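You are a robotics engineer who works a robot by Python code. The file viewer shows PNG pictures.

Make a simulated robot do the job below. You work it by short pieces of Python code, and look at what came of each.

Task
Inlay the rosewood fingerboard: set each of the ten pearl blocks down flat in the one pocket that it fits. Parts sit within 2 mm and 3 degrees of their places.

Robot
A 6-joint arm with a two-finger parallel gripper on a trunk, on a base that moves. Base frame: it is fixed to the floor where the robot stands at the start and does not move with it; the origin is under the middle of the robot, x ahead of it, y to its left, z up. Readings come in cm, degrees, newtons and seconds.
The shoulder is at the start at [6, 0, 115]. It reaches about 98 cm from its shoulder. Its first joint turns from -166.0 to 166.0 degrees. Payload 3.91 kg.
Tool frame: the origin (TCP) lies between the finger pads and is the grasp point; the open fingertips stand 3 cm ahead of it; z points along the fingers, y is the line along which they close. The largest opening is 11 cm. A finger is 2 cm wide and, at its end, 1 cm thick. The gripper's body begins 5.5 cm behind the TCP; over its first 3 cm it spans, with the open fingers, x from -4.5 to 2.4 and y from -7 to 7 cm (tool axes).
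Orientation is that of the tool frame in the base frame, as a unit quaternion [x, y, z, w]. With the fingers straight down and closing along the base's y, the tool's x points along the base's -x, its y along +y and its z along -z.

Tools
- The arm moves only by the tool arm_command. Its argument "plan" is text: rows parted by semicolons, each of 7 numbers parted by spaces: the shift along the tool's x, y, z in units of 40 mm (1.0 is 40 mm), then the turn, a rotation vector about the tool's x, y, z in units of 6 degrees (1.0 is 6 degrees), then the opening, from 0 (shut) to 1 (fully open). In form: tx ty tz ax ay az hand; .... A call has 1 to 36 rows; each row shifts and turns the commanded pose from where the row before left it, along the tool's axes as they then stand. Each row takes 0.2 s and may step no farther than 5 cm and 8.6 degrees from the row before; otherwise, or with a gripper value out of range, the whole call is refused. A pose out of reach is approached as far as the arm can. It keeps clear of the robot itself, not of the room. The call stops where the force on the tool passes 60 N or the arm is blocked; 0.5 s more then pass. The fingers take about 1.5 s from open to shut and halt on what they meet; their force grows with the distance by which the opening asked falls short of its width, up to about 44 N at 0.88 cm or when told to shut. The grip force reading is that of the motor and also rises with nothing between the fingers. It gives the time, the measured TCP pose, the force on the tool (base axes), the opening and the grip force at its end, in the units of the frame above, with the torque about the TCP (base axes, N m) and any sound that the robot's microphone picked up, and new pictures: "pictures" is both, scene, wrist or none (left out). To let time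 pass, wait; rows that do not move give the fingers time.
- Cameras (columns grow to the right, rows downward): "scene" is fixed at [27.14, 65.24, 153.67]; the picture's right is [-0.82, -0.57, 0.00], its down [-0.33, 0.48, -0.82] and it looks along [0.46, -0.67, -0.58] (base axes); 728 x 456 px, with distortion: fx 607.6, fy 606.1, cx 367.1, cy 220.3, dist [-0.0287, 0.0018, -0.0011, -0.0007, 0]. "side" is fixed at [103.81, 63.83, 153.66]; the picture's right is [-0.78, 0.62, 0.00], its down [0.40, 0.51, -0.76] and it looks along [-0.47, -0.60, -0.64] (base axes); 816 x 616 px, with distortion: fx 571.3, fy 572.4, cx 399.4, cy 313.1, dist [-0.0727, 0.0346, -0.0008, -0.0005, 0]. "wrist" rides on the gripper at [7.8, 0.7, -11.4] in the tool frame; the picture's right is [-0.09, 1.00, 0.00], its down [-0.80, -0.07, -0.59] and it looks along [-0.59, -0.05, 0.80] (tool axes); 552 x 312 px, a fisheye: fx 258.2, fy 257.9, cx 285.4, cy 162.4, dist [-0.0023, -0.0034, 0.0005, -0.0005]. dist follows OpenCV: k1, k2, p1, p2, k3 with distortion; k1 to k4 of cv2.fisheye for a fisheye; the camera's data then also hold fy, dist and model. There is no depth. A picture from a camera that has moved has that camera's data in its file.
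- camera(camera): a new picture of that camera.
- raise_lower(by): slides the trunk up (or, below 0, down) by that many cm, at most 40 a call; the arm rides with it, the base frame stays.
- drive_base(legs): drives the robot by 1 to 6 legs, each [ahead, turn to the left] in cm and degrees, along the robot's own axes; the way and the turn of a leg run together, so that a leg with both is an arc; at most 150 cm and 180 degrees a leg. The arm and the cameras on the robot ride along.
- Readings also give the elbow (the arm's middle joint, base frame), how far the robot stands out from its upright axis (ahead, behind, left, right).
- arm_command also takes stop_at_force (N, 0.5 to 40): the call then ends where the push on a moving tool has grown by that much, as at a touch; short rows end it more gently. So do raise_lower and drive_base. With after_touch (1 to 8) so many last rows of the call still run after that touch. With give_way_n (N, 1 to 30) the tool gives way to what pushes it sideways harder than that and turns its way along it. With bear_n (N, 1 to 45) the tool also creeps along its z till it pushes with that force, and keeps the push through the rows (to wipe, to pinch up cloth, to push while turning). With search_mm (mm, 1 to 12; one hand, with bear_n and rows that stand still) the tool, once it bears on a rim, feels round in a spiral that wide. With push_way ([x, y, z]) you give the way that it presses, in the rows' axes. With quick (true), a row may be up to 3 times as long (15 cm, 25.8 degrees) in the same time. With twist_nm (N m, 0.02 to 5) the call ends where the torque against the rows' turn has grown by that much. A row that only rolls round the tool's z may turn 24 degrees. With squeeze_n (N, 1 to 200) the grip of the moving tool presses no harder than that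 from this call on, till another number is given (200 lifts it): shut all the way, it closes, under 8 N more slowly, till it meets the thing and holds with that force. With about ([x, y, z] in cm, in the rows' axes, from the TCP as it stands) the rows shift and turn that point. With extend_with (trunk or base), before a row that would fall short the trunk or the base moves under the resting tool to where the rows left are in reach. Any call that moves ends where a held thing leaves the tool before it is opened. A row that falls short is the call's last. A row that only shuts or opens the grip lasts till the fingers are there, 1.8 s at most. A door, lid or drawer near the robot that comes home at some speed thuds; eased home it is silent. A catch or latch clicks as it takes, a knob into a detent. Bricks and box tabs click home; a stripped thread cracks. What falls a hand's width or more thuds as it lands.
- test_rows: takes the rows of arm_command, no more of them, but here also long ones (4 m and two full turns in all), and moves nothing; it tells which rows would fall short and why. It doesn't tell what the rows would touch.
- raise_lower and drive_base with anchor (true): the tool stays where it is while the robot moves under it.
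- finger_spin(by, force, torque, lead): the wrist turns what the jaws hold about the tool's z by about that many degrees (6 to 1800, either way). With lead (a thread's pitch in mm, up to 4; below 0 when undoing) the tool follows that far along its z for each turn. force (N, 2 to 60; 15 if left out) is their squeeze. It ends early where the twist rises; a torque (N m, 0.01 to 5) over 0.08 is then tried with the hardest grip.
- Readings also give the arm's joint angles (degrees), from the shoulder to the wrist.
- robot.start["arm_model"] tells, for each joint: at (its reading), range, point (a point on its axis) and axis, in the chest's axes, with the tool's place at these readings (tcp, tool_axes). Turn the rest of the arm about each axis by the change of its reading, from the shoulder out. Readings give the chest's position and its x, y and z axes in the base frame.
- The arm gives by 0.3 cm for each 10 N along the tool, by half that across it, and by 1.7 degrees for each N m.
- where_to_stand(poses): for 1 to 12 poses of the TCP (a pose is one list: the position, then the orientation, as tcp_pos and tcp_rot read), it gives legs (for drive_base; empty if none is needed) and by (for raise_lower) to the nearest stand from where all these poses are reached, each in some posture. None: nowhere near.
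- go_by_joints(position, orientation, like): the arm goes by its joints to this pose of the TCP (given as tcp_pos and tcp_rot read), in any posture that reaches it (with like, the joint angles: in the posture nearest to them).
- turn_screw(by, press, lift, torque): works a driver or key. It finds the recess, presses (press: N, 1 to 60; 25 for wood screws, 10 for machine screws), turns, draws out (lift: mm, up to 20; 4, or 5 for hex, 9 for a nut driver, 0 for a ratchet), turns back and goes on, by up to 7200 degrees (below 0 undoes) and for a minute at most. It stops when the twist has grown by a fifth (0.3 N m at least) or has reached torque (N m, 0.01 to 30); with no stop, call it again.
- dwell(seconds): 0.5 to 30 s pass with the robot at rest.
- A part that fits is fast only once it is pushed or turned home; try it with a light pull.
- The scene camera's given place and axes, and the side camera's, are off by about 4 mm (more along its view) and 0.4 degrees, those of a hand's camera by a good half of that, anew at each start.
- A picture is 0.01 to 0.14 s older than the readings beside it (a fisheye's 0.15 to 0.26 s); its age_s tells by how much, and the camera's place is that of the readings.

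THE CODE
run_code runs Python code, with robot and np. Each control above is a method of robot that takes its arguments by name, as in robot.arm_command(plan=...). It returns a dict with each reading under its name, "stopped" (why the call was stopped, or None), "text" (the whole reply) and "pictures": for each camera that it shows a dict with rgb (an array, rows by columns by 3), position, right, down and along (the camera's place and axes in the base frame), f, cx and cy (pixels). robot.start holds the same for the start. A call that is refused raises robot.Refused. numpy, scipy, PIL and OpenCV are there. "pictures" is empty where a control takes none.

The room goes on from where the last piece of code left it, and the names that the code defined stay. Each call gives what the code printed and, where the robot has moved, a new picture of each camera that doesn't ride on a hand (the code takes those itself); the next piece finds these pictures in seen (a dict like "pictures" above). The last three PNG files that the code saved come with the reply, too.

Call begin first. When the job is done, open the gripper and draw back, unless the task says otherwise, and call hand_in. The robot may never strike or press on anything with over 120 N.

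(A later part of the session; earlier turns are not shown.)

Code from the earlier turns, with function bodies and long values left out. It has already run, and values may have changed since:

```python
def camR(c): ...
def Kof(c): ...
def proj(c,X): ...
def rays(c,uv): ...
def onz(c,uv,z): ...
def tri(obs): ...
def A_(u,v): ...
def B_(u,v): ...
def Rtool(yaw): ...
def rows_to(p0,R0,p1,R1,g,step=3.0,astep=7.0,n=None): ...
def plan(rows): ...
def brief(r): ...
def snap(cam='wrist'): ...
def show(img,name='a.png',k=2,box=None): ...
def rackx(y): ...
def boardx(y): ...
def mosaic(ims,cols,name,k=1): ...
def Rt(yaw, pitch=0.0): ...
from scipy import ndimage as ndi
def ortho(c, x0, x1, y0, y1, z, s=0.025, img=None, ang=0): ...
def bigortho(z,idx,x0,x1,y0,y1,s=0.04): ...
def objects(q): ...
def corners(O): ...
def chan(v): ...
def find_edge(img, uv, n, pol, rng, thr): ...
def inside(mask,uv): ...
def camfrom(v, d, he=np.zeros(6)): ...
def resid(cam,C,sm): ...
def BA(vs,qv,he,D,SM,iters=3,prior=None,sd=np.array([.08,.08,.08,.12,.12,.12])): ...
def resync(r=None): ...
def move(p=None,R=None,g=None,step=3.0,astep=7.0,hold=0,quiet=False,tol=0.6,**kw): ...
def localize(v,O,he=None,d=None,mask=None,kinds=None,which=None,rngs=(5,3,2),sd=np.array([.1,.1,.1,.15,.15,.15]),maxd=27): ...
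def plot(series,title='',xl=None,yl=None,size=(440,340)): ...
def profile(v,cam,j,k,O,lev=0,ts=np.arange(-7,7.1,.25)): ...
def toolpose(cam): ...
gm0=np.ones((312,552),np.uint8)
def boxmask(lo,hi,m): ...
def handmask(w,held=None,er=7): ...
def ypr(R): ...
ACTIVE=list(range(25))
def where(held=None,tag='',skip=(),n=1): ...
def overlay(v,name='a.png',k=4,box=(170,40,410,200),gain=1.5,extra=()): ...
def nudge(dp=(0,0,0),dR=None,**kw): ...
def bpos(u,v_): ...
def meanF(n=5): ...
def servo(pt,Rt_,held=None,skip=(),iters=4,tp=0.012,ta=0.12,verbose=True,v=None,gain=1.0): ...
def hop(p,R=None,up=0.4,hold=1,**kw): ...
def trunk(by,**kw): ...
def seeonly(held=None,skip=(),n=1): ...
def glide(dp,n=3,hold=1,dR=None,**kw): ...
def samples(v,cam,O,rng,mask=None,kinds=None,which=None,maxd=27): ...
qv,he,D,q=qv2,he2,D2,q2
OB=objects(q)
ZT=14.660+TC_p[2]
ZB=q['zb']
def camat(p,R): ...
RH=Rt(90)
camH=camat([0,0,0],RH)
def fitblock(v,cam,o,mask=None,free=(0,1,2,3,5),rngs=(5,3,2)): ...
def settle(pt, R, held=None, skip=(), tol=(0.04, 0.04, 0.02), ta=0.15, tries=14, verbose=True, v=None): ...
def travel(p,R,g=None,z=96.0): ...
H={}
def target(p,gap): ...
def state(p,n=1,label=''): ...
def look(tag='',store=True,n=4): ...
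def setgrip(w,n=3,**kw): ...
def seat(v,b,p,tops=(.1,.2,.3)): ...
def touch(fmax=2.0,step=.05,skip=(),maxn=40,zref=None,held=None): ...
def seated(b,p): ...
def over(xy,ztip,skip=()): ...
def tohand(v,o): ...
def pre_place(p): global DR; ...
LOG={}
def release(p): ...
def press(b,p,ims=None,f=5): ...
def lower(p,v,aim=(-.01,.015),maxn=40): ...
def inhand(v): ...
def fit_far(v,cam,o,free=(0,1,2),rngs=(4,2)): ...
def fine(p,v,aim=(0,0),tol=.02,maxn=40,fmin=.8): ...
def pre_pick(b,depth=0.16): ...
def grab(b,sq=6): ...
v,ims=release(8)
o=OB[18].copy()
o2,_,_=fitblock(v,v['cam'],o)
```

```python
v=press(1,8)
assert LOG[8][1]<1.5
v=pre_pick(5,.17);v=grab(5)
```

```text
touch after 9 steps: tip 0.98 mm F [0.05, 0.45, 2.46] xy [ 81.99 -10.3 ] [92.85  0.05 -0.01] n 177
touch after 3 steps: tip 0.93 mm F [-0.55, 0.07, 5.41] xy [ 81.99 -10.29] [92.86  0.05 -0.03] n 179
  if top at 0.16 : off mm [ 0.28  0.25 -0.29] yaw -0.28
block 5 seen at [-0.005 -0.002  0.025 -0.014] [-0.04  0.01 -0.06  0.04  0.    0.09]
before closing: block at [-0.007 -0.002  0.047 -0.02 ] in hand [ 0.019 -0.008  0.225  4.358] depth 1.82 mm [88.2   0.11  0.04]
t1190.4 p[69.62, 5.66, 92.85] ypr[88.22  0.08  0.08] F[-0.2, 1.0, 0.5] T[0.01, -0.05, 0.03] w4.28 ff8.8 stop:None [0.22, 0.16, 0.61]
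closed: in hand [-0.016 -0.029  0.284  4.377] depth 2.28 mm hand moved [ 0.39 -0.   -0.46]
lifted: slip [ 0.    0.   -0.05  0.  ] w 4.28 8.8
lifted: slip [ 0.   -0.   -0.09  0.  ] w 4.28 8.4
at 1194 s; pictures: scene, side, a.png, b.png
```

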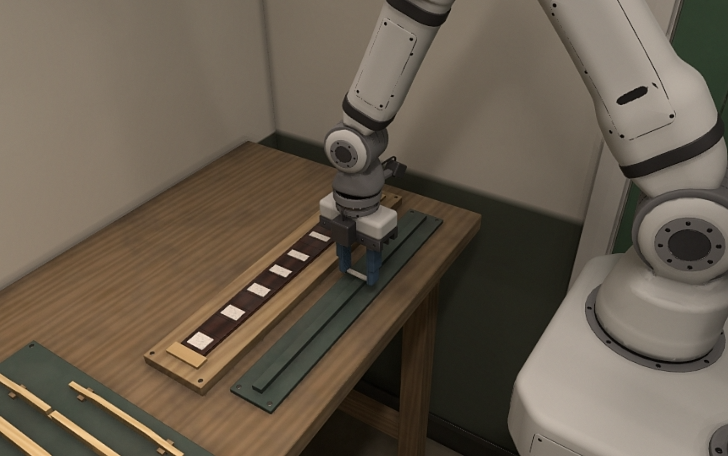

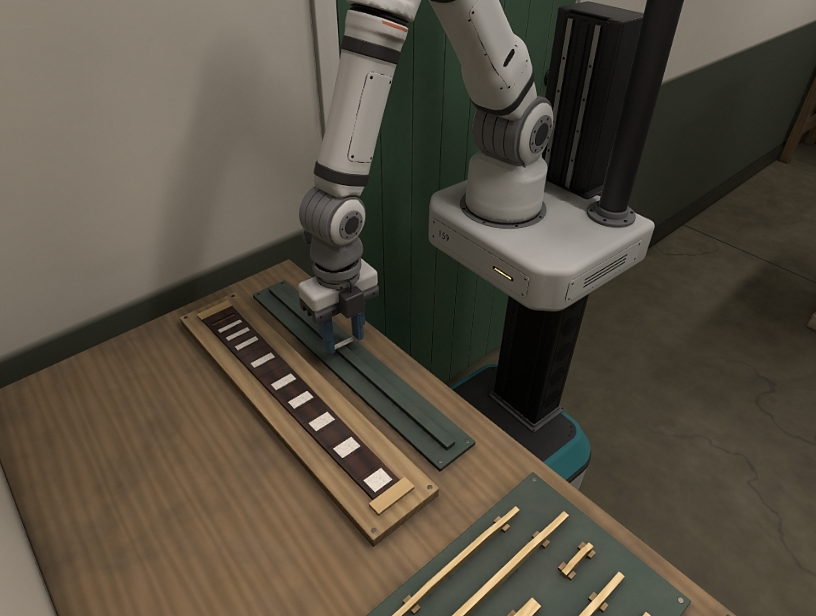

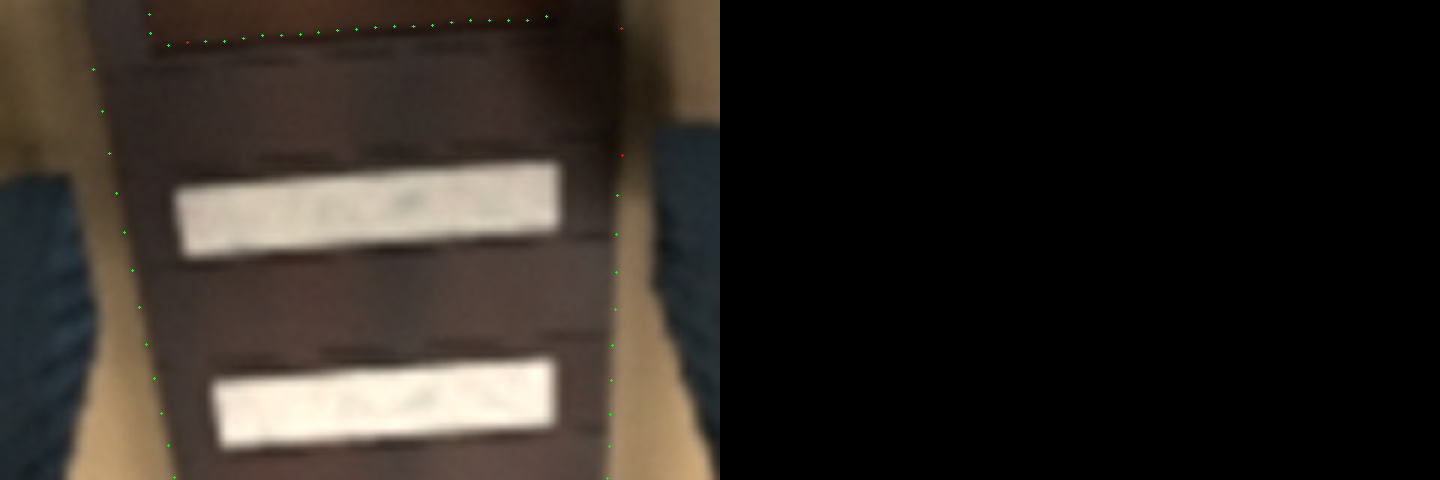

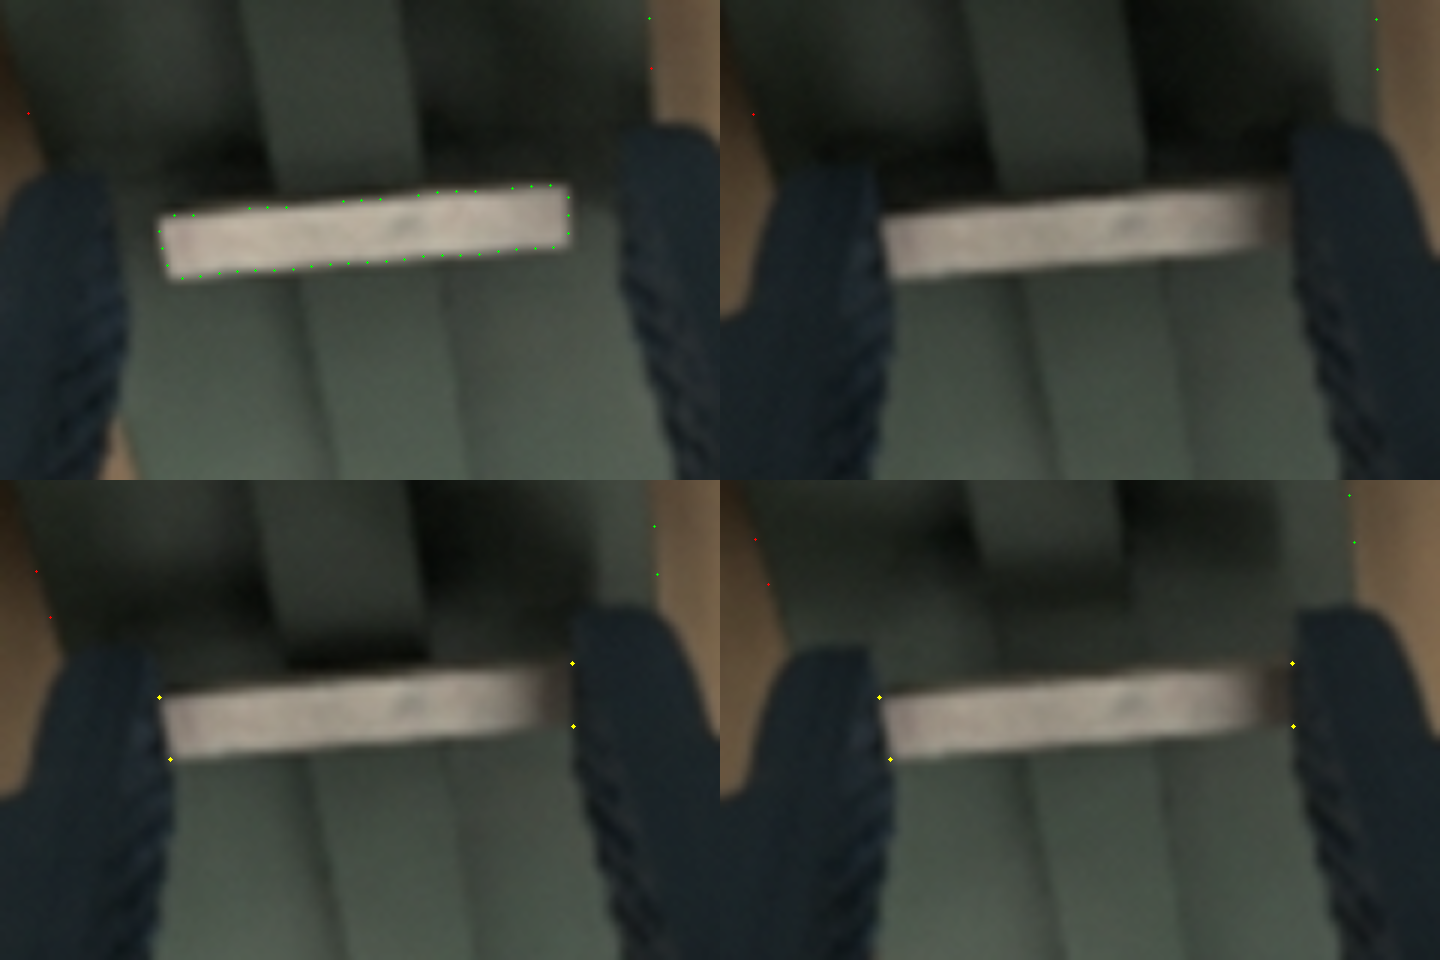

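```python
fr=np.array([1,3,5,7,9,12,15,17,19,21]);fp=lambda n:1-2.0**(-np.array(n)/12)
pv=np.array([q[f'p{i}v'] for i in range(10)]);cf=np.polyfit((fp(fr)+fp(fr-1))/2,pv,1);print(cf,((np.polyval(cf,(fp(fr)+fp(fr-1))/2)-pv)*10).round(2))
def frets(v,ns):
    g=v['rgb'].astype(np.float32).mean(2);out={}
    for n in ns:
        v0=np.polyval(cf,fp(n));us=np.arange(-1.9,1.9,.03);ds=np.arange(-.2,.201,.01)
        U,Dd=np.meshgrid(us,ds);xy=bpos(U.ravel(),v0+Dd.ravel());uv=proj(v['cam'],np.c_[xy[0],xy[1],np.full(U.size,ZB)])
        ok=inside(v['mask'],uv).reshape(U.shape).all(0)
        if ok.sum()<40: continue
        pr=ndi.map_coordinates(g,[uv[:,1],uv[:,0]],order=3).reshape(U.shape)[:,ok].mean(1)
        d2=ndi.gaussian_filter1d(pr,3,order=2)[10:-10];k=int(d2.argmax())
        if 0<k<len(d2)-1: out[n]=round(float((ds[10+k]+.01*.5*(d2[k-1]-d2[k+1])/(d2[k-1]-2*d2[k]+d2[k+1]))*10),2)
    return out
v=pre_place(9);print(frets(v,range(15,23)))
o=OB[18].copy();o[3:6]=OB[1,3:6];o[6]=ZB+.1
o2,_,_=fitblock(v,v['cam'],o);print('ninth block',(o2-o).round(3))
overlay(v,'b.png',k=5,gain=1.6,box=(170,0,410,190),extra=[(proj(camH,corners(H['now'])[0,0]),(255,255,0))]);
```

```text
[-62.81398388  23.70250912] [-0.1   0.02  0.05  0.06  0.03 -0.   -0.02 -0.   -0.03 -0.01]
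 blk err mm [-3.88 -0.68  9.6 ] yaw -0.12 tilt [ 0.36 -0.01] tip 10.32 slip [0.   0.03 0.06 0.  ] F [-0.06 -0.16 -0.27] w 4.28 n 139
 blk err mm [0.4  0.1  3.63] yaw -0.11 tilt [0.23 0.01] tip 4.35 slip [0.   0.02 0.07 0.  ] F [-0.03 -0.12  0.06] w 4.28 n 110
{17: 0.14, 18: 0.42, 19: 0.18, 22: 0.41}
ninth block [ 0.007  0.049  0.132 -0.001 -0.001  0.015  0.    -0.031]
at 1207 s; pictures: scene, side, b.png
```

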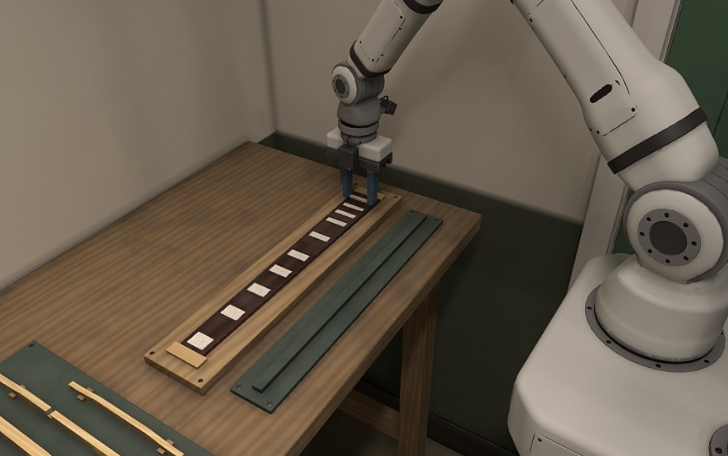

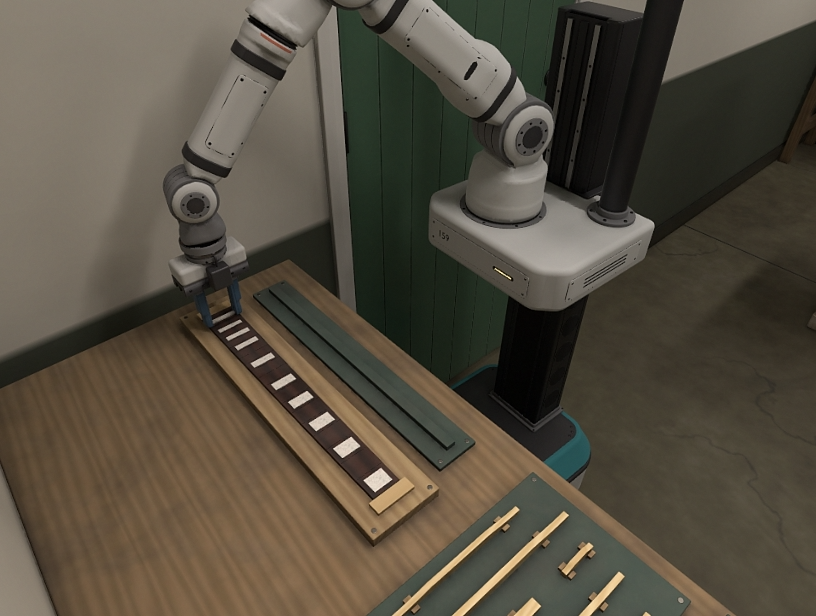

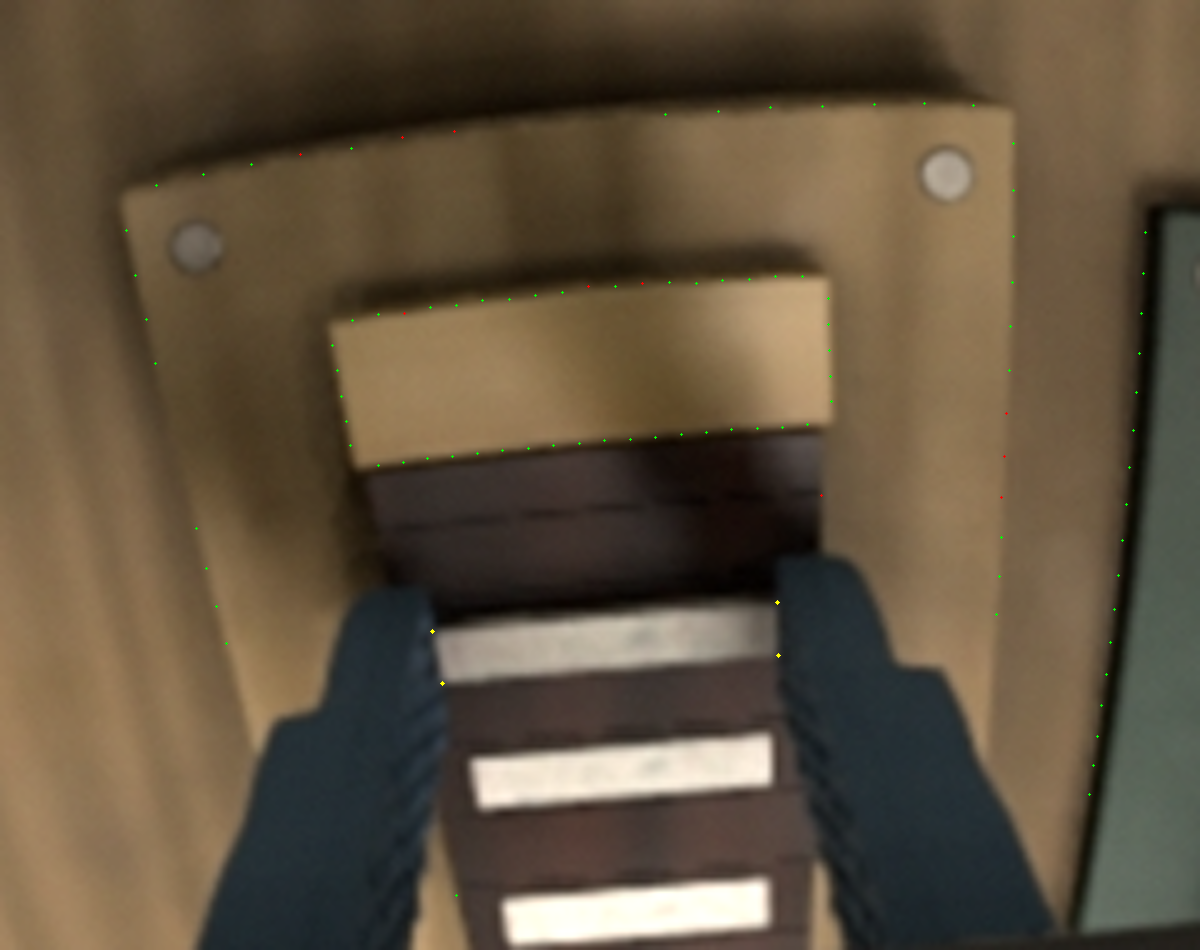

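```python
v=fine(9,v,aim=(0.005,.033),tol=.022);print(frets(v,range(15,23)))
overlay(v,'b.png',k=8,gain=1.6,box=(220,80,360,170),extra=[(proj(camH,corners(H['now'])[0,0]),(255,255,0))]);
```

```text
f0 blk err mm [0.55 0.12 2.29] yaw -0.08 tilt [0.23 0.04] tip 3.01 slip [0.   0.03 0.06 0.  ] F [-0.04 -0.34 -0.15] w 4.28 n 115
f1 blk err mm [0.57 0.09 2.34] yaw -0.06 tilt [0.19 0.02] tip 3.06 slip [0.   0.02 0.1  0.  ] F [ 0.06  0.03 -0.2 ] w 4.28 n 113
f2 blk err mm [0.15 0.92 2.12] yaw -0.12 tilt [ 0.22 -0.03] tip 2.83 slip [0.   0.03 0.08 0.  ] F [-0.09  0.09 -0.15] w 4.28 n 114
f3 blk err mm [-0.51  0.33  1.83] yaw -0.16 tilt [ 0.27 -0.03] tip 2.55 slip [0.   0.02 0.03 0.  ] F [-0.03 -0.38  0.03] w 4.28 n 112
f4 blk err mm [-0.19  0.37  1.1 ] yaw -0.19 tilt [0.29 0.03] tip 1.82 slip [ 0.    0.02 -0.02  0.  ] F [ 0.26 -0.08 -0.05] w 4.28 n 115
f5 blk err mm [-0.06  0.34  0.88] yaw -0.12 tilt [ 0.28 -0.01] tip 1.60 slip [0.   0.01 0.04 0.  ] F [-0.05 -0.2  -0.12] w 4.28 n 112
f6 blk err mm [0.09 0.33 0.55] yaw -0.08 tilt [0.28 0.01] tip 1.26 slip [ 0.   -0.01  0.06  0.  ] F [-0.02 -0.3  -0.26] w 4.28 n 113
f7 blk err mm [0.25 0.29 0.26] yaw -0.13 tilt [0.29 0.05] tip 0.97 slip [ 0.   -0.02  0.03  0.  ] F [ 0.1  -0.11 -0.23] w 4.28 n 111
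f8 blk err mm [0.24 0.32 0.24] yaw -0.09 tilt [0.29 0.06] tip 0.96 slip [ 0.   -0.01  0.05  0.  ] F [ 0.14 -0.1   0.1 ] w 4.28 n 114
f9 blk err mm [0.24 0.32 0.22] yaw -0.02 tilt [0.29 0.06] tip 0.93 slip [ 0.   -0.01  0.11  0.  ] F [-0.02  0.13  0.23] w 4.28 n 113
f10 blk err mm [ 0.22  0.61 -0.46] yaw -0.18 tilt [ 0.21 -0.01] tip 0.26 slip [ 0.    0.28 -0.05  0.  ] F [-0.24 -0.29  1.55] w 4.29 n 113
f11 blk err mm [ 0.21  0.59 -0.48] yaw -0.10 tilt [ 0.22 -0.01] tip 0.24 slip [0.   0.28 0.02 0.  ] F [-0.31 -0.22  1.1 ] w 4.29 n 111
f12 blk err mm [ 0.22  0.62 -0.5 ] yaw -0.16 tilt [ 0.24 -0.01] tip 0.22 slip [ 0.    0.29 -0.02  0.  ] F [-0.56 -0.26  1.64] w 4.29 n 111
f13 blk err mm [-0.41  0.13 -0.49] yaw -0.11 tilt [ 0.26 -0.04] tip 0.23 slip [0.   0.32 0.02 0.  ] F [0.01 0.2  0.85] w 4.29 n 111
f14 blk err mm [-0.42  0.14 -0.47] yaw -0.12 tilt [ 0.24 -0.03] tip 0.25 slip [0.   0.31 0.02 0.  ] F [0.36 0.07 0.93] w 4.29 n 112
f15 blk err mm [ 0.24  0.58 -0.51] yaw -0.21 tilt [0.3  0.05] tip 0.21 slip [ 0.    0.27 -0.07  0.  ] F [-0.85 -0.21  0.91] w 4.29 n 112
f16 blk err mm [ 0.26  0.63 -0.47] yaw -0.16 tilt [0.29 0.03] tip 0.25 slip [ 0.    0.29 -0.03  0.  ] F [-1.15 -0.28  0.75] w 4.29 n 110
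f17 blk err mm [-0.14  0.22 -0.4 ] yaw -0.10 tilt [ 0.22 -0.05] tip 0.32 slip [0.   0.29 0.05 0.  ] F [0.41 0.27 2.83] w 4.29 n 111
{18: 0.46, 19: 0.23, 22: 0.43}
at 1230 s; pictures: scene, side, b.png
```

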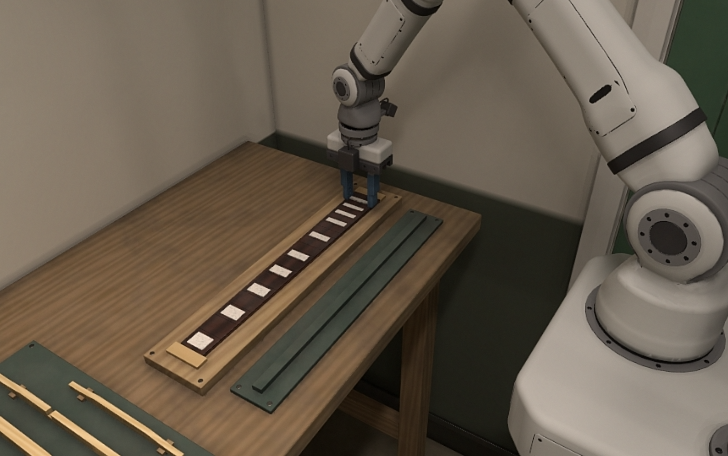

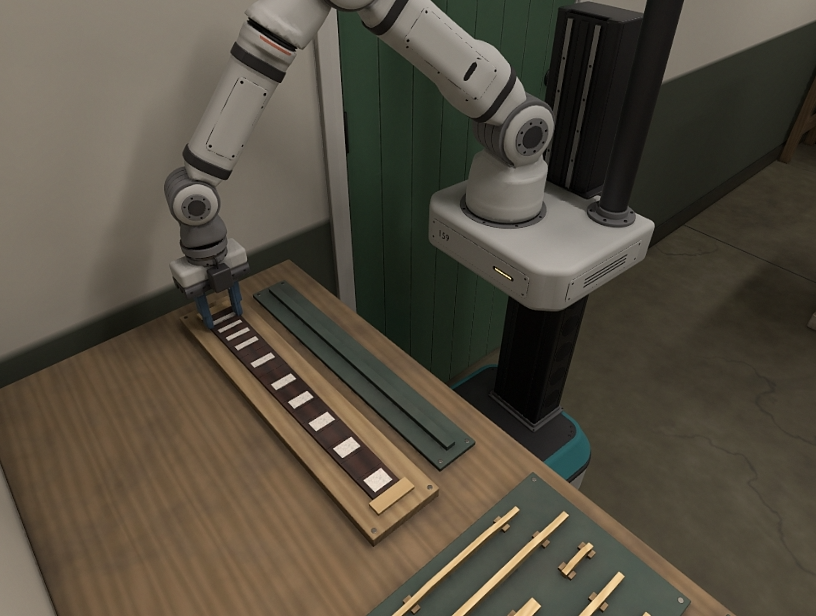

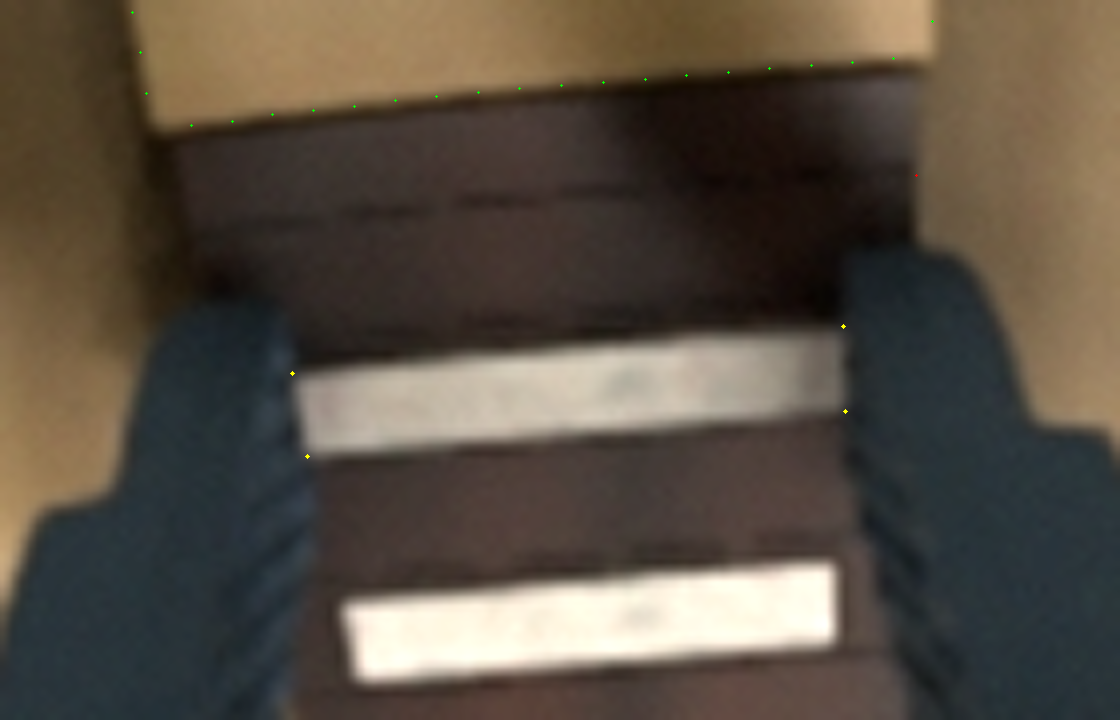

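```python
vA=v
glide([0,0,.35],n=2)
d=np.r_[bpos(0,-1.45)-bpos(0,0),0]
glide(d,n=3);v=state(9,n=2)
ACTIVE.remove(19)
for i in range(14):
    glide([0,0,-.04],n=1,hold=0);v=state(9,label='t%d'%i)
    if v['F'][2]>2.5: break
v=state(9,n=4);vB=v;print(frets(v,range(15,23)))
sm=samples(v,v['cam'],OB,2,v['mask'],None,[19]);r_=resid(v['cam'],corners(OB),sm)
for k in range(4):
    s=sm[:,1]==k
    if s.any():
        X=onz(v['cam'],sm[s,4:6],ZB-(0.2 if sm[s,2][0] else 0));c_,s_=np.cos(np.radians(q['oa'])),np.sin(np.radians(q['oa']));dd=X[:,:2]-OB[19,:2]
        print(k,s.sum(),'level',sm[s,2][0],'u',np.median(dd@[c_,s_]).round(3),'v',np.median(dd@[-s_,c_]).round(3))
print(OB[19])
overlay(v,'b.png',k=8,gain=1.8,box=(220,80,360,190),extra=[(proj(camH,corners(H['now'])[0,0]),(255,255,0)),(proj(v['cam'],corners(OB[19])[0,0]),(0,255,255))]);
```

```text
blk err mm [  0.14 -13.73   2.6 ] yaw -0.31 tilt [ 0.19 -0.06] tip 3.32 slip [ 0.    0.42 -0.13  0.  ] F [-0.13 -0.21  0.03] w 4.29 n 119
t0 blk err mm [  0.16 -13.77   2.55] yaw -0.34 tilt [ 0.26 -0.06] tip 3.27 slip [ 0.    0.42 -0.19  0.  ] F [-0.18 -0.23 -0.12] w 4.29 n 100
t1 blk err mm [  0.33 -13.8    1.2 ] yaw -0.41 tilt [ 0.29 -0.02] tip 1.92 slip [ 0.    0.37 -0.24  0.  ] F [-0.04 -0.2   0.07] w 4.29 n 102
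t2 blk err mm [  0.33 -13.79   1.21] yaw -0.32 tilt [ 0.3  -0.04] tip 1.93 slip [ 0.    0.37 -0.16  0.  ] F [-0.03  0.35 -0.09] w 4.29 n 101
t3 blk err mm [  0.34 -13.79   1.2 ] yaw -0.37 tilt [ 0.3  -0.02] tip 1.92 slip [ 0.    0.38 -0.2   0.  ] F [ 0.09 -0.21 -0.04] w 4.29 n 100
t4 blk err mm [  0.54 -13.88   0.02] yaw -0.18 tilt [ 0.26 -0.03] tip 0.74 slip [ 0.    0.34 -0.04  0.  ] F [ 0.1   0.03 -0.02] w 4.29 n 101
t5 blk err mm [  0.52 -13.87  -0.03] yaw -0.21 tilt [ 0.25 -0.03] tip 0.69 slip [ 0.    0.34 -0.05  0.  ] F [-0.23  0.24 -0.03] w 4.29 n 104
t6 blk err mm [  0.51 -13.9    0.02] yaw -0.28 tilt [ 0.25 -0.02] tip 0.74 slip [ 0.    0.34 -0.11  0.  ] F [ 0.15 -0.1   0.15] w 4.29 n 103
t7 blk err mm [ -0.19 -14.45   0.01] yaw -0.21 tilt [ 0.34 -0.09] tip 0.73 slip [ 0.    0.34 -0.05  0.  ] F [0.25 0.08 0.74] w 4.29 n 100
t8 blk err mm [ -0.13 -14.37  -0.1 ] yaw -0.32 tilt [ 0.33 -0.09] tip 0.62 slip [ 0.    0.43 -0.14  0.  ] F [-0.12  0.06  2.93] w 4.29 n 101
 blk err mm [ -0.12 -14.35  -0.16] yaw -0.24 tilt [ 0.35 -0.09] tip 0.56 slip [ 0.    0.44 -0.1   0.  ] F [-0.47  0.16  2.58] w 4.29 n 99
{20: 0.67}
1 21 level 1.0 u 0.001 v 0.404
3 19 level 0.0 u 0.0 v -0.383
[ 82.00460049 -12.61730587   2.51358795   4.3610133    4.3610133    0.78682015  90.32775136  90.15845532]
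at 1244 s; pictures: scene, side, b.png
```

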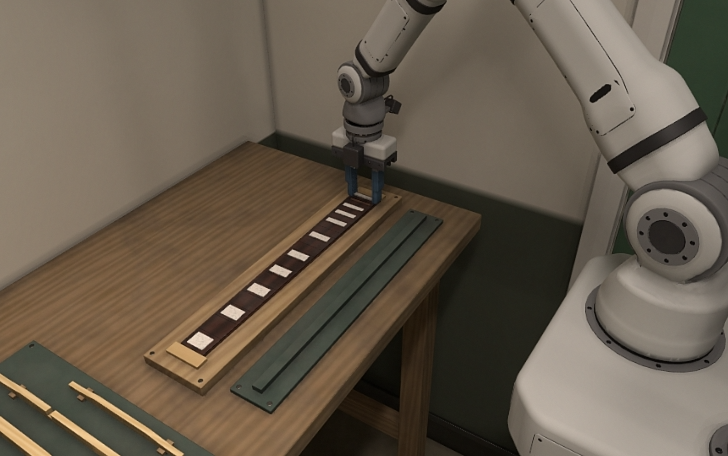

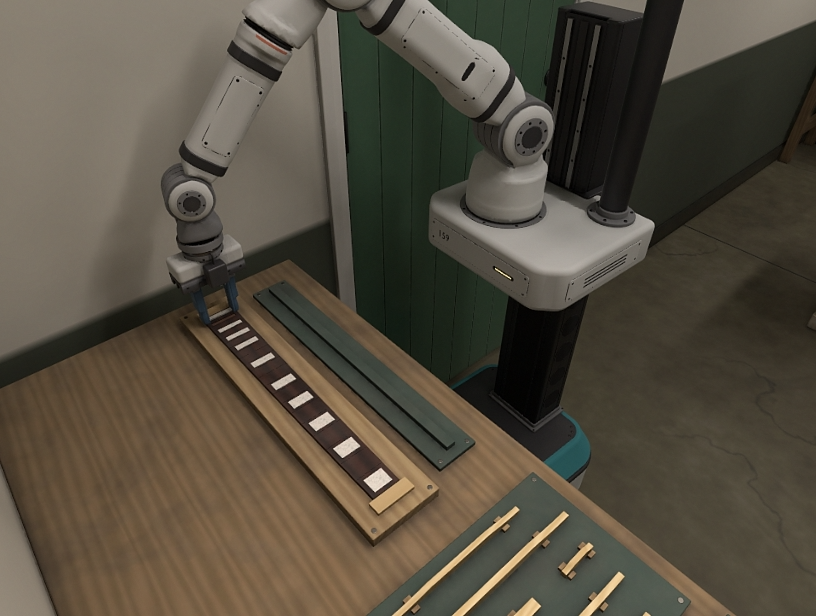

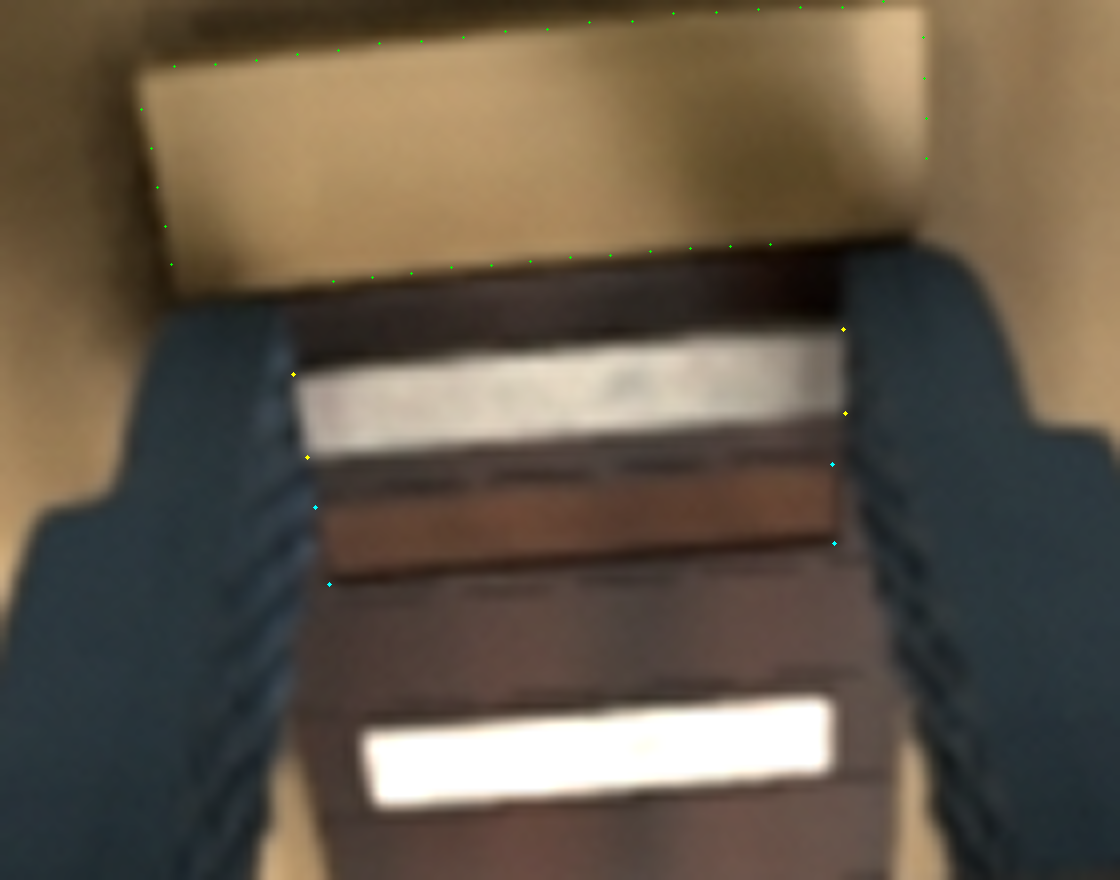

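```python
def rel(v,tip=0.0,pocket=False):
    # hand-centred measure: camera at its true height over the board
    p=v['p'].copy();p[2]=ZB+ZT+tip;cam=camat(p,v['R']);out={}
    c_,s_=np.cos(np.radians(q['oa'])),np.sin(np.radians(q['oa']));E=np.array([[c_,-s_],[s_,c_]])
    o=OB[18].copy();o[3:6]=OB[1,3:6];o[6]=ZB+.095;o2,_,_=fitblock(v,cam,o,rngs=(3,2));out['n9']=(o2[:2]-OB[19,:2])@E;out['n9yaw']=o2[2]-q['oa']
    for j,nm in ((23,'heel'),(19,'pocket')):
        if nm=='pocket' and not pocket: continue
        sm=samples(v,cam,OB,2,v['mask'] if j==23 else gm0,None,[j])
        for k in range(4):
            s=sm[:,1]==k
            if s.sum()>2:
                X=onz(cam,sm[s,4:6],OB[j,6]-(0.2 if sm[s,2][0] else 0));out[nm+str(k)]=np.median((X[:,:2]-OB[19,:2])@E[:,k%2])
    o=H['o'].copy();o[6]=-ZT+.29;o[7]=o[6]-.3;o,_,_=fit_far(v,camH,o,free=(1,2));X=p+v['R'].apply(RH.inv().apply([o[0],o[1],o[7]]));out['held']=(X[:2]-OB[19,:2])@E
    return {k:np.round(x,3) for k,x in out.items()}
print('B',rel(vB,pocket=True));print('A',rel(vA))
```

```text
B {'n9': array([0.005, 2.366]), 'n9yaw': np.float64(0.085), 'heel0': np.float64(2.96), 'heel1': np.float64(-2.491), 'heel2': np.float64(-2.977), 'heel3': np.float64(-4.412), 'pocket0': np.float64(2.22), 'pocket1': np.float64(0.368), 'pocket3': np.float64(-0.415), 'held': array([-0.075, -1.468])}
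A {'n9': array([0.015, 2.379]), 'n9yaw': np.float64(0.135), 'heel0': np.float64(2.962), 'heel1': np.float64(-2.477), 'heel2': np.float64(-2.986), 'heel3': np.float64(-4.406), 'held': array([-0.013, -0.013])}
at 1244 s; pictures: none, as the robot has not moved
```

```python
glide([0,0,.3],n=2)
glide(-d,n=3);v=state(9)
pt,R=target(9,.25);v=settle(pt,R,held=OB[5,5],tol=(.05,.05,.07),ta=.25,verbose=False);v=state(9)
v=fine(9,v,aim=(0.005,.026),tol=.016)
v=state(9,n=3);m=rel(v);print(m,'off centre mm',(m['held'][1]-(m['n9'][1]-2.39))*10)
```

```text
blk err mm [-0.57  0.43  1.72] yaw -0.30 tilt [ 0.15 -0.03] tip 2.44 slip [ 0.    0.44 -0.13  0.  ] F [-0.22 -0.06  0.  ] w 4.29 n 113
 blk err mm [0.11 0.5  2.47] yaw -0.35 tilt [0.24 0.03] tip 3.19 slip [ 0.    0.45 -0.2   0.  ] F [-0.1  -0.26 -0.05] w 4.29 n 115
f0 blk err mm [0.12 0.48 2.44] yaw -0.26 tilt [0.24 0.04] tip 3.16 slip [ 0.    0.43 -0.1   0.  ] F [-0.08  0.05 -0.03] w 4.29 n 113
f1 blk err mm [0.13 0.48 2.44] yaw -0.31 tilt [0.24 0.06] tip 3.16 slip [ 0.    0.42 -0.14  0.  ] F [ 0.41 -0.03 -0.16] w 4.29 n 114
f2 blk err mm [0.31 0.51 1.15] yaw -0.29 tilt [0.24 0.07] tip 1.87 slip [ 0.    0.45 -0.16  0.  ] F [ 0.14 -0.23  0.2 ] w 4.29 n 113
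f3 blk err mm [0.29 0.48 1.13] yaw -0.23 tilt [0.24 0.04] tip 1.85 slip [ 0.    0.43 -0.08  0.  ] F [-0.04 -0.08 -0.02] w 4.29 n 111
f4 blk err mm [-0.34 -0.11  0.86] yaw -0.18 tilt [0.2  0.07] tip 1.58 slip [ 0.    0.38 -0.02  0.  ] F [-0.13  0.   -0.14] w 4.29 n 114
f5 blk err mm [-0.18 -0.15  0.65] yaw -0.20 tilt [0.23 0.02] tip 1.37 slip [ 0.    0.37 -0.03  0.  ] F [-0.14  0.1  -0.15] w 4.29 n 113
f6 blk err mm [0.77 0.46 0.27] yaw -0.20 tilt [0.22 0.06] tip 0.99 slip [ 0.    0.4  -0.03  0.  ] F [-0.1  -0.02 -0.15] w 4.29 n 114
f7 blk err mm [ 0.13 -0.08 -0.01] yaw -0.07 tilt [0.31 0.05] tip 0.71 slip [0.   0.39 0.06 0.  ] F [ 0.02 -0.03 -0.06] w 4.29 n 115
f8 blk err mm [ 0.12 -0.07 -0.06] yaw -0.10 tilt [0.32 0.06] tip 0.66 slip [0.   0.4  0.02 0.  ] F [ 0.17 -0.07 -0.07] w 4.29 n 113
f9 blk err mm [ 0.11 -0.09 -0.03] yaw -0.13 tilt [0.29 0.04] tip 0.69 slip [0.   0.4  0.01 0.  ] F [ 0.1  -0.03  0.06] w 4.29 n 112
f10 blk err mm [-0.26  0.75 -0.23] yaw -0.25 tilt [0.24 0.04] tip 0.49 slip [ 0.    0.41 -0.11  0.  ] F [-0.1  -0.27 -0.12] w 4.29 n 114
f11 blk err mm [-0.28  0.73 -0.22] yaw -0.29 tilt [0.24 0.01] tip 0.49 slip [ 0.    0.4  -0.13  0.  ] F [-0.04  0.15 -0.03] w 4.29 n 111
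f12 blk err mm [ 0.39  0.06 -0.47] yaw -0.08 tilt [0.35 0.05] tip 0.25 slip [0.   0.41 0.04 0.  ] F [-0.3   0.55  0.33] w 4.29 n 113
f13 blk err mm [ 0.38  0.06 -0.5 ] yaw -0.09 tilt [0.3  0.07] tip 0.22 slip [0.   0.41 0.02 0.  ] F [-0.42  0.1   0.51] w 4.29 n 113
f14 blk err mm [ 0.41  0.05 -0.49] yaw -0.13 tilt [0.33 0.06] tip 0.23 slip [ 0.    0.42 -0.    0.  ] F [-0.4   0.44  0.38] w 4.29 n 114
f15 blk err mm [-0.57  0.25 -0.55] yaw -0.07 tilt [ 0.28 -0.02] tip 0.17 slip [0.   0.39 0.06 0.  ] F [-0.49 -0.02  2.74] w 4.29 n 113
f16 blk err mm [-0.44  0.24 -0.49] yaw -0.13 tilt [0.29 0.02] tip 0.23 slip [0.   0.39 0.02 0.  ] F [-0.33 -0.17  0.83] w 4.29 n 114
f17 blk err mm [-0.45  0.21 -0.43] yaw -0.16 tilt [0.3 0. ] tip 0.29 slip [ 0.    0.38 -0.    0.  ] F [-0.31 -0.39  0.72] w 4.29 n 112
f18 blk err mm [-0.43  0.23 -0.46] yaw -0.11 tilt [0.31 0.03] tip 0.26 slip [0.   0.38 0.06 0.  ] F [-0.33 -0.15  0.74] w 4.29 n 112
f19 blk err mm [ 0.37  0.72 -0.4 ] yaw -0.21 tilt [0.24 0.01] tip 0.32 slip [ 0.    0.38 -0.05  0.  ] F [-0.54 -0.34  0.74] w 4.29 n 110
f20 blk err mm [ 0.37  0.77 -0.42] yaw -0.18 tilt [0.23 0.02] tip 0.30 slip [ 0.    0.4  -0.05  0.  ] F [-0.55 -0.6   1.18] w 4.29 n 112
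f21 blk err mm [ 0.29 -0.15 -0.22] yaw 0.01 tilt [ 0.18 -0.02] tip 0.50 slip [0.   0.51 0.12 0.  ] F [0.08 1.43 0.79] w 4.29 n 109
f22 blk err mm [ 0.35 -0.04 -0.37] yaw -0.02 tilt [ 0.2  -0.01] tip 0.35 slip [0.   0.5  0.13 0.  ] F [-0.29  0.1   0.79] w 4.29 n 113
f23 blk err mm [ 0.39 -0.02 -0.39] yaw -0.06 tilt [0.23 0.03] tip 0.33 slip [0.   0.5  0.08 0.  ] F [-0.1   0.43  0.65] w 4.29 n 108
f24 blk err mm [ 0.4  -0.04 -0.31] yaw -0.01 tilt [ 0.17 -0.02] tip 0.41 slip [0.   0.5  0.15 0.  ] F [-0.22  0.24  0.92] w 4.29 n 111
f25 blk err mm [ 0.1   0.45 -0.42] yaw 0.02 tilt [ 0.24 -0.04] tip 0.30 slip [0.   0.43 0.19 0.  ] F [-0.19 -0.39  2.84] w 4.29 n 111
f26 blk err mm [ 0.17  0.47 -0.4 ] yaw -0.00 tilt [0.24 0.02] tip 0.32 slip [0.   0.45 0.14 0.  ] F [-0.44  0.11  0.56] w 4.29 n 113
f27 blk err mm [-0.27  0.22 -0.45] yaw 0.07 tilt [ 0.2  -0.03] tip 0.27 slip [0.   0.45 0.19 0.  ] F [-0.43  0.1   2.77] w 4.29 n 114
f28 blk err mm [-0.27  0.22 -0.45] yaw 0.02 tilt [ 0.21 -0.04] tip 0.27 slip [0.   0.46 0.15 0.  ] F [-0.82  0.09  2.88] w 4.29 n 113
f29 blk err mm [-0.19  0.23 -0.44] yaw 0.02 tilt [0.24 0.01] tip 0.28 slip [0.   0.44 0.15 0.  ] F [-0.55  0.    0.61] w 4.29 n 113
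f30 blk err mm [-0.18  0.24 -0.46] yaw 0.01 tilt [0.22 0.02] tip 0.26 slip [0.   0.46 0.13 0.  ] F [-0.45 -0.1   0.87] w 4.29 n 113
f31 blk err mm [-0.18  0.22 -0.43] yaw 0.04 tilt [0.23 0.01] tip 0.29 slip [0.   0.44 0.17 0.  ] F [-0.16 -0.01  0.62] w 4.29 n 113
f32 blk err mm [-0.14  0.21 -0.46] yaw -0.06 tilt [ 0.2  -0.02] tip 0.26 slip [0.   0.45 0.07 0.  ] F [-0.67 -0.32  2.95] w 4.29 n 112
f33 blk err mm [-0.14  0.23 -0.49] yaw -0.01 tilt [ 0.19 -0.02] tip 0.23 slip [0.   0.45 0.12 0.  ] F [-0.62 -0.26  3.08] w 4.29 n 113
f34 blk err mm [ 0.42 -0.14 -0.33] yaw 0.13 tilt [0.2  0.06] tip 0.39 slip [0.   0.57 0.26 0.  ] F [-0.55  1.26  1.28] w 4.29 n 109
f35 blk err mm [ 0.48 -0.05 -0.43] yaw 0.07 tilt [ 0.24 -0.04] tip 0.29 slip [0.   0.56 0.26 0.  ] F [-0.71  0.64  2.86] w 4.29 n 112
f36 blk err mm [ 0.5  -0.05 -0.37] yaw 0.07 tilt [0.26 0.02] tip 0.35 slip [0.   0.55 0.23 0.  ] F [-0.5   0.1   0.69] w 4.29 n 110
f37 blk err mm [ 0.28  0.65 -0.47] yaw 0.17 tilt [0.26 0.01] tip 0.25 slip [0.   0.48 0.31 0.  ] F [0.07 0.13 0.89] w 4.29 n 113
f38 blk err mm [ 0.29  0.63 -0.43] yaw 0.15 tilt [ 0.24 -0.  ] tip 0.29 slip [0.   0.47 0.29 0.  ] F [-0.16  0.29  0.79] w 4.29 n 114
f39 blk err mm [ 0.3   0.65 -0.49] yaw 0.11 tilt [0.27 0.02] tip 0.23 slip [0.   0.48 0.24 0.  ] F [-0.04  0.15  0.93] w 4.29 n 114
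 blk err mm [ 0.29  0.63 -0.45] yaw 0.17 tilt [0.26 0.01] tip 0.27 slip [0.   0.48 0.3  0.  ] F [-0.45  0.21  0.56] w 4.29 n 112
{'n9': array([0.016, 0.914]), 'n9yaw': np.float64(0.215), 'heel0': np.float64(2.962), 'heel1': np.float64(-2.473), 'heel2': np.float64(-2.988), 'heel3': np.float64(-4.402), 'held': array([0.032, 0.026])} off centre mm 15.02
at 1307 s; pictures: scene, side
```

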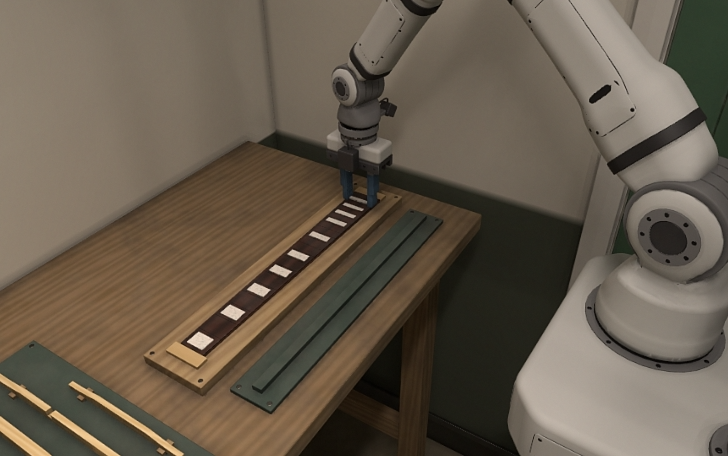

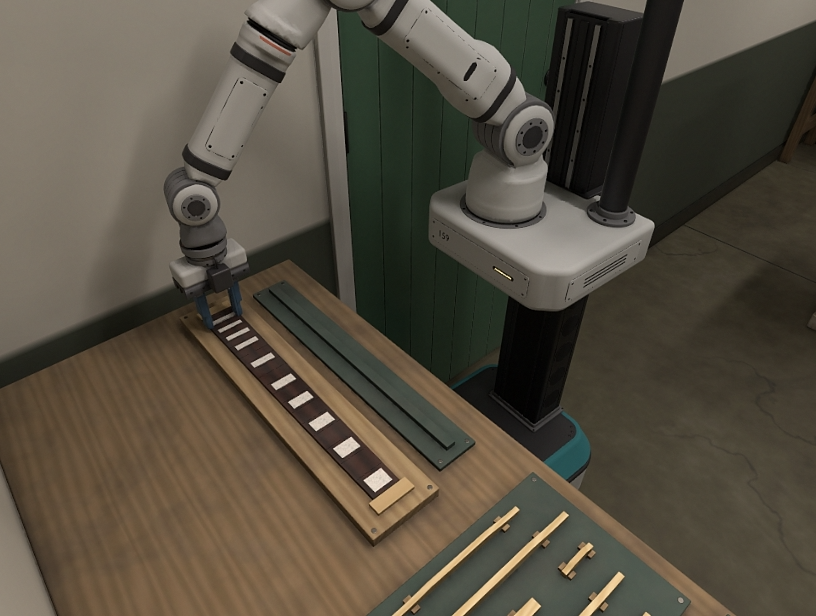

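```python
v=fine(9,v,aim=(0.003,.027),tol=.021,fmin=.3,maxn=30)
v=state(9,n=3);m=rel(v);print(m,'off centre mm',(m['held'][1]-(m['heel1']+2.466))*10)
overlay(v,'b.png',k=8,gain=1.6,box=(220,80,360,190),extra=[(proj(camH,corners(H['now'])[0,0]),(255,255,0))]);
```

```text
f0 blk err mm [ 0.29  0.64 -0.5 ] yaw 0.16 tilt [0.26 0.03] tip 0.22 slip [0.   0.48 0.29 0.  ] F [-0.3   0.6   0.53] w 4.29 n 113
f1 blk err mm [ 0.31  0.64 -0.46] yaw 0.06 tilt [0.25 0.01] tip 0.26 slip [0.   0.48 0.2  0.  ] F [0.08 0.2  0.73] w 4.29 n 112
f2 blk err mm [-0.32  0.12 -0.5 ] yaw 0.13 tilt [0.29 0.02] tip 0.22 slip [0.   0.51 0.3  0.  ] F [0.07 0.11 0.63] w 4.29 n 111
f3 blk err mm [-0.32  0.13 -0.45] yaw 0.07 tilt [ 0.26 -0.01] tip 0.27 slip [0.   0.52 0.23 0.  ] F [0.21 0.01 0.87] w 4.29 n 112
f4 blk err mm [-0.33  0.13 -0.51] yaw 0.11 tilt [0.28 0.02] tip 0.21 slip [0.   0.51 0.28 0.  ] F [0.43 0.22 0.68] w 4.29 n 113
f5 blk err mm [-0.32  0.14 -0.51] yaw 0.16 tilt [0.28 0.02] tip 0.21 slip [0.   0.51 0.31 0.  ] F [-0.04  0.08  1.07] w 4.29 n 110
f6 blk err mm [-0.3   0.12 -0.49] yaw 0.08 tilt [0.3  0.03] tip 0.23 slip [0.   0.5  0.23 0.  ] F [0.21 0.09 0.83] w 4.29 n 112
f7 blk err mm [-0.33  0.13 -0.51] yaw 0.15 tilt [0.27 0.01] tip 0.21 slip [0.   0.5  0.31 0.  ] F [ 0.2  -0.25  0.87] w 4.29 n 113
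f8 blk err mm [ 0.44  0.62 -0.42] yaw 0.17 tilt [0.22 0.03] tip 0.30 slip [0.   0.48 0.33 0.  ] F [-0.33 -0.02  0.81] w 4.29 n 111
f9 blk err mm [ 0.07  0.2  -0.46] yaw 0.17 tilt [0.22 0.04] tip 0.26 slip [0.   0.5  0.34 0.  ] F [-0.12 -0.12  0.49] w 4.29 n 111
 blk err mm [ 0.08  0.21 -0.48] yaw 0.14 tilt [0.23 0.05] tip 0.24 slip [0.   0.5  0.29 0.  ] F [-0.19 -0.07  0.47] w 4.29 n 115
{'n9': array([0.021, 2.409]), 'n9yaw': np.float64(0.122), 'heel0': np.float64(2.967), 'heel1': np.float64(-2.468), 'heel2': np.float64(-2.989), 'heel3': np.float64(-4.405), 'held': array([ 0.008, -0.015])} off centre mm -0.1300000000000022
at 1321 s; pictures: scene, side, b.png
```

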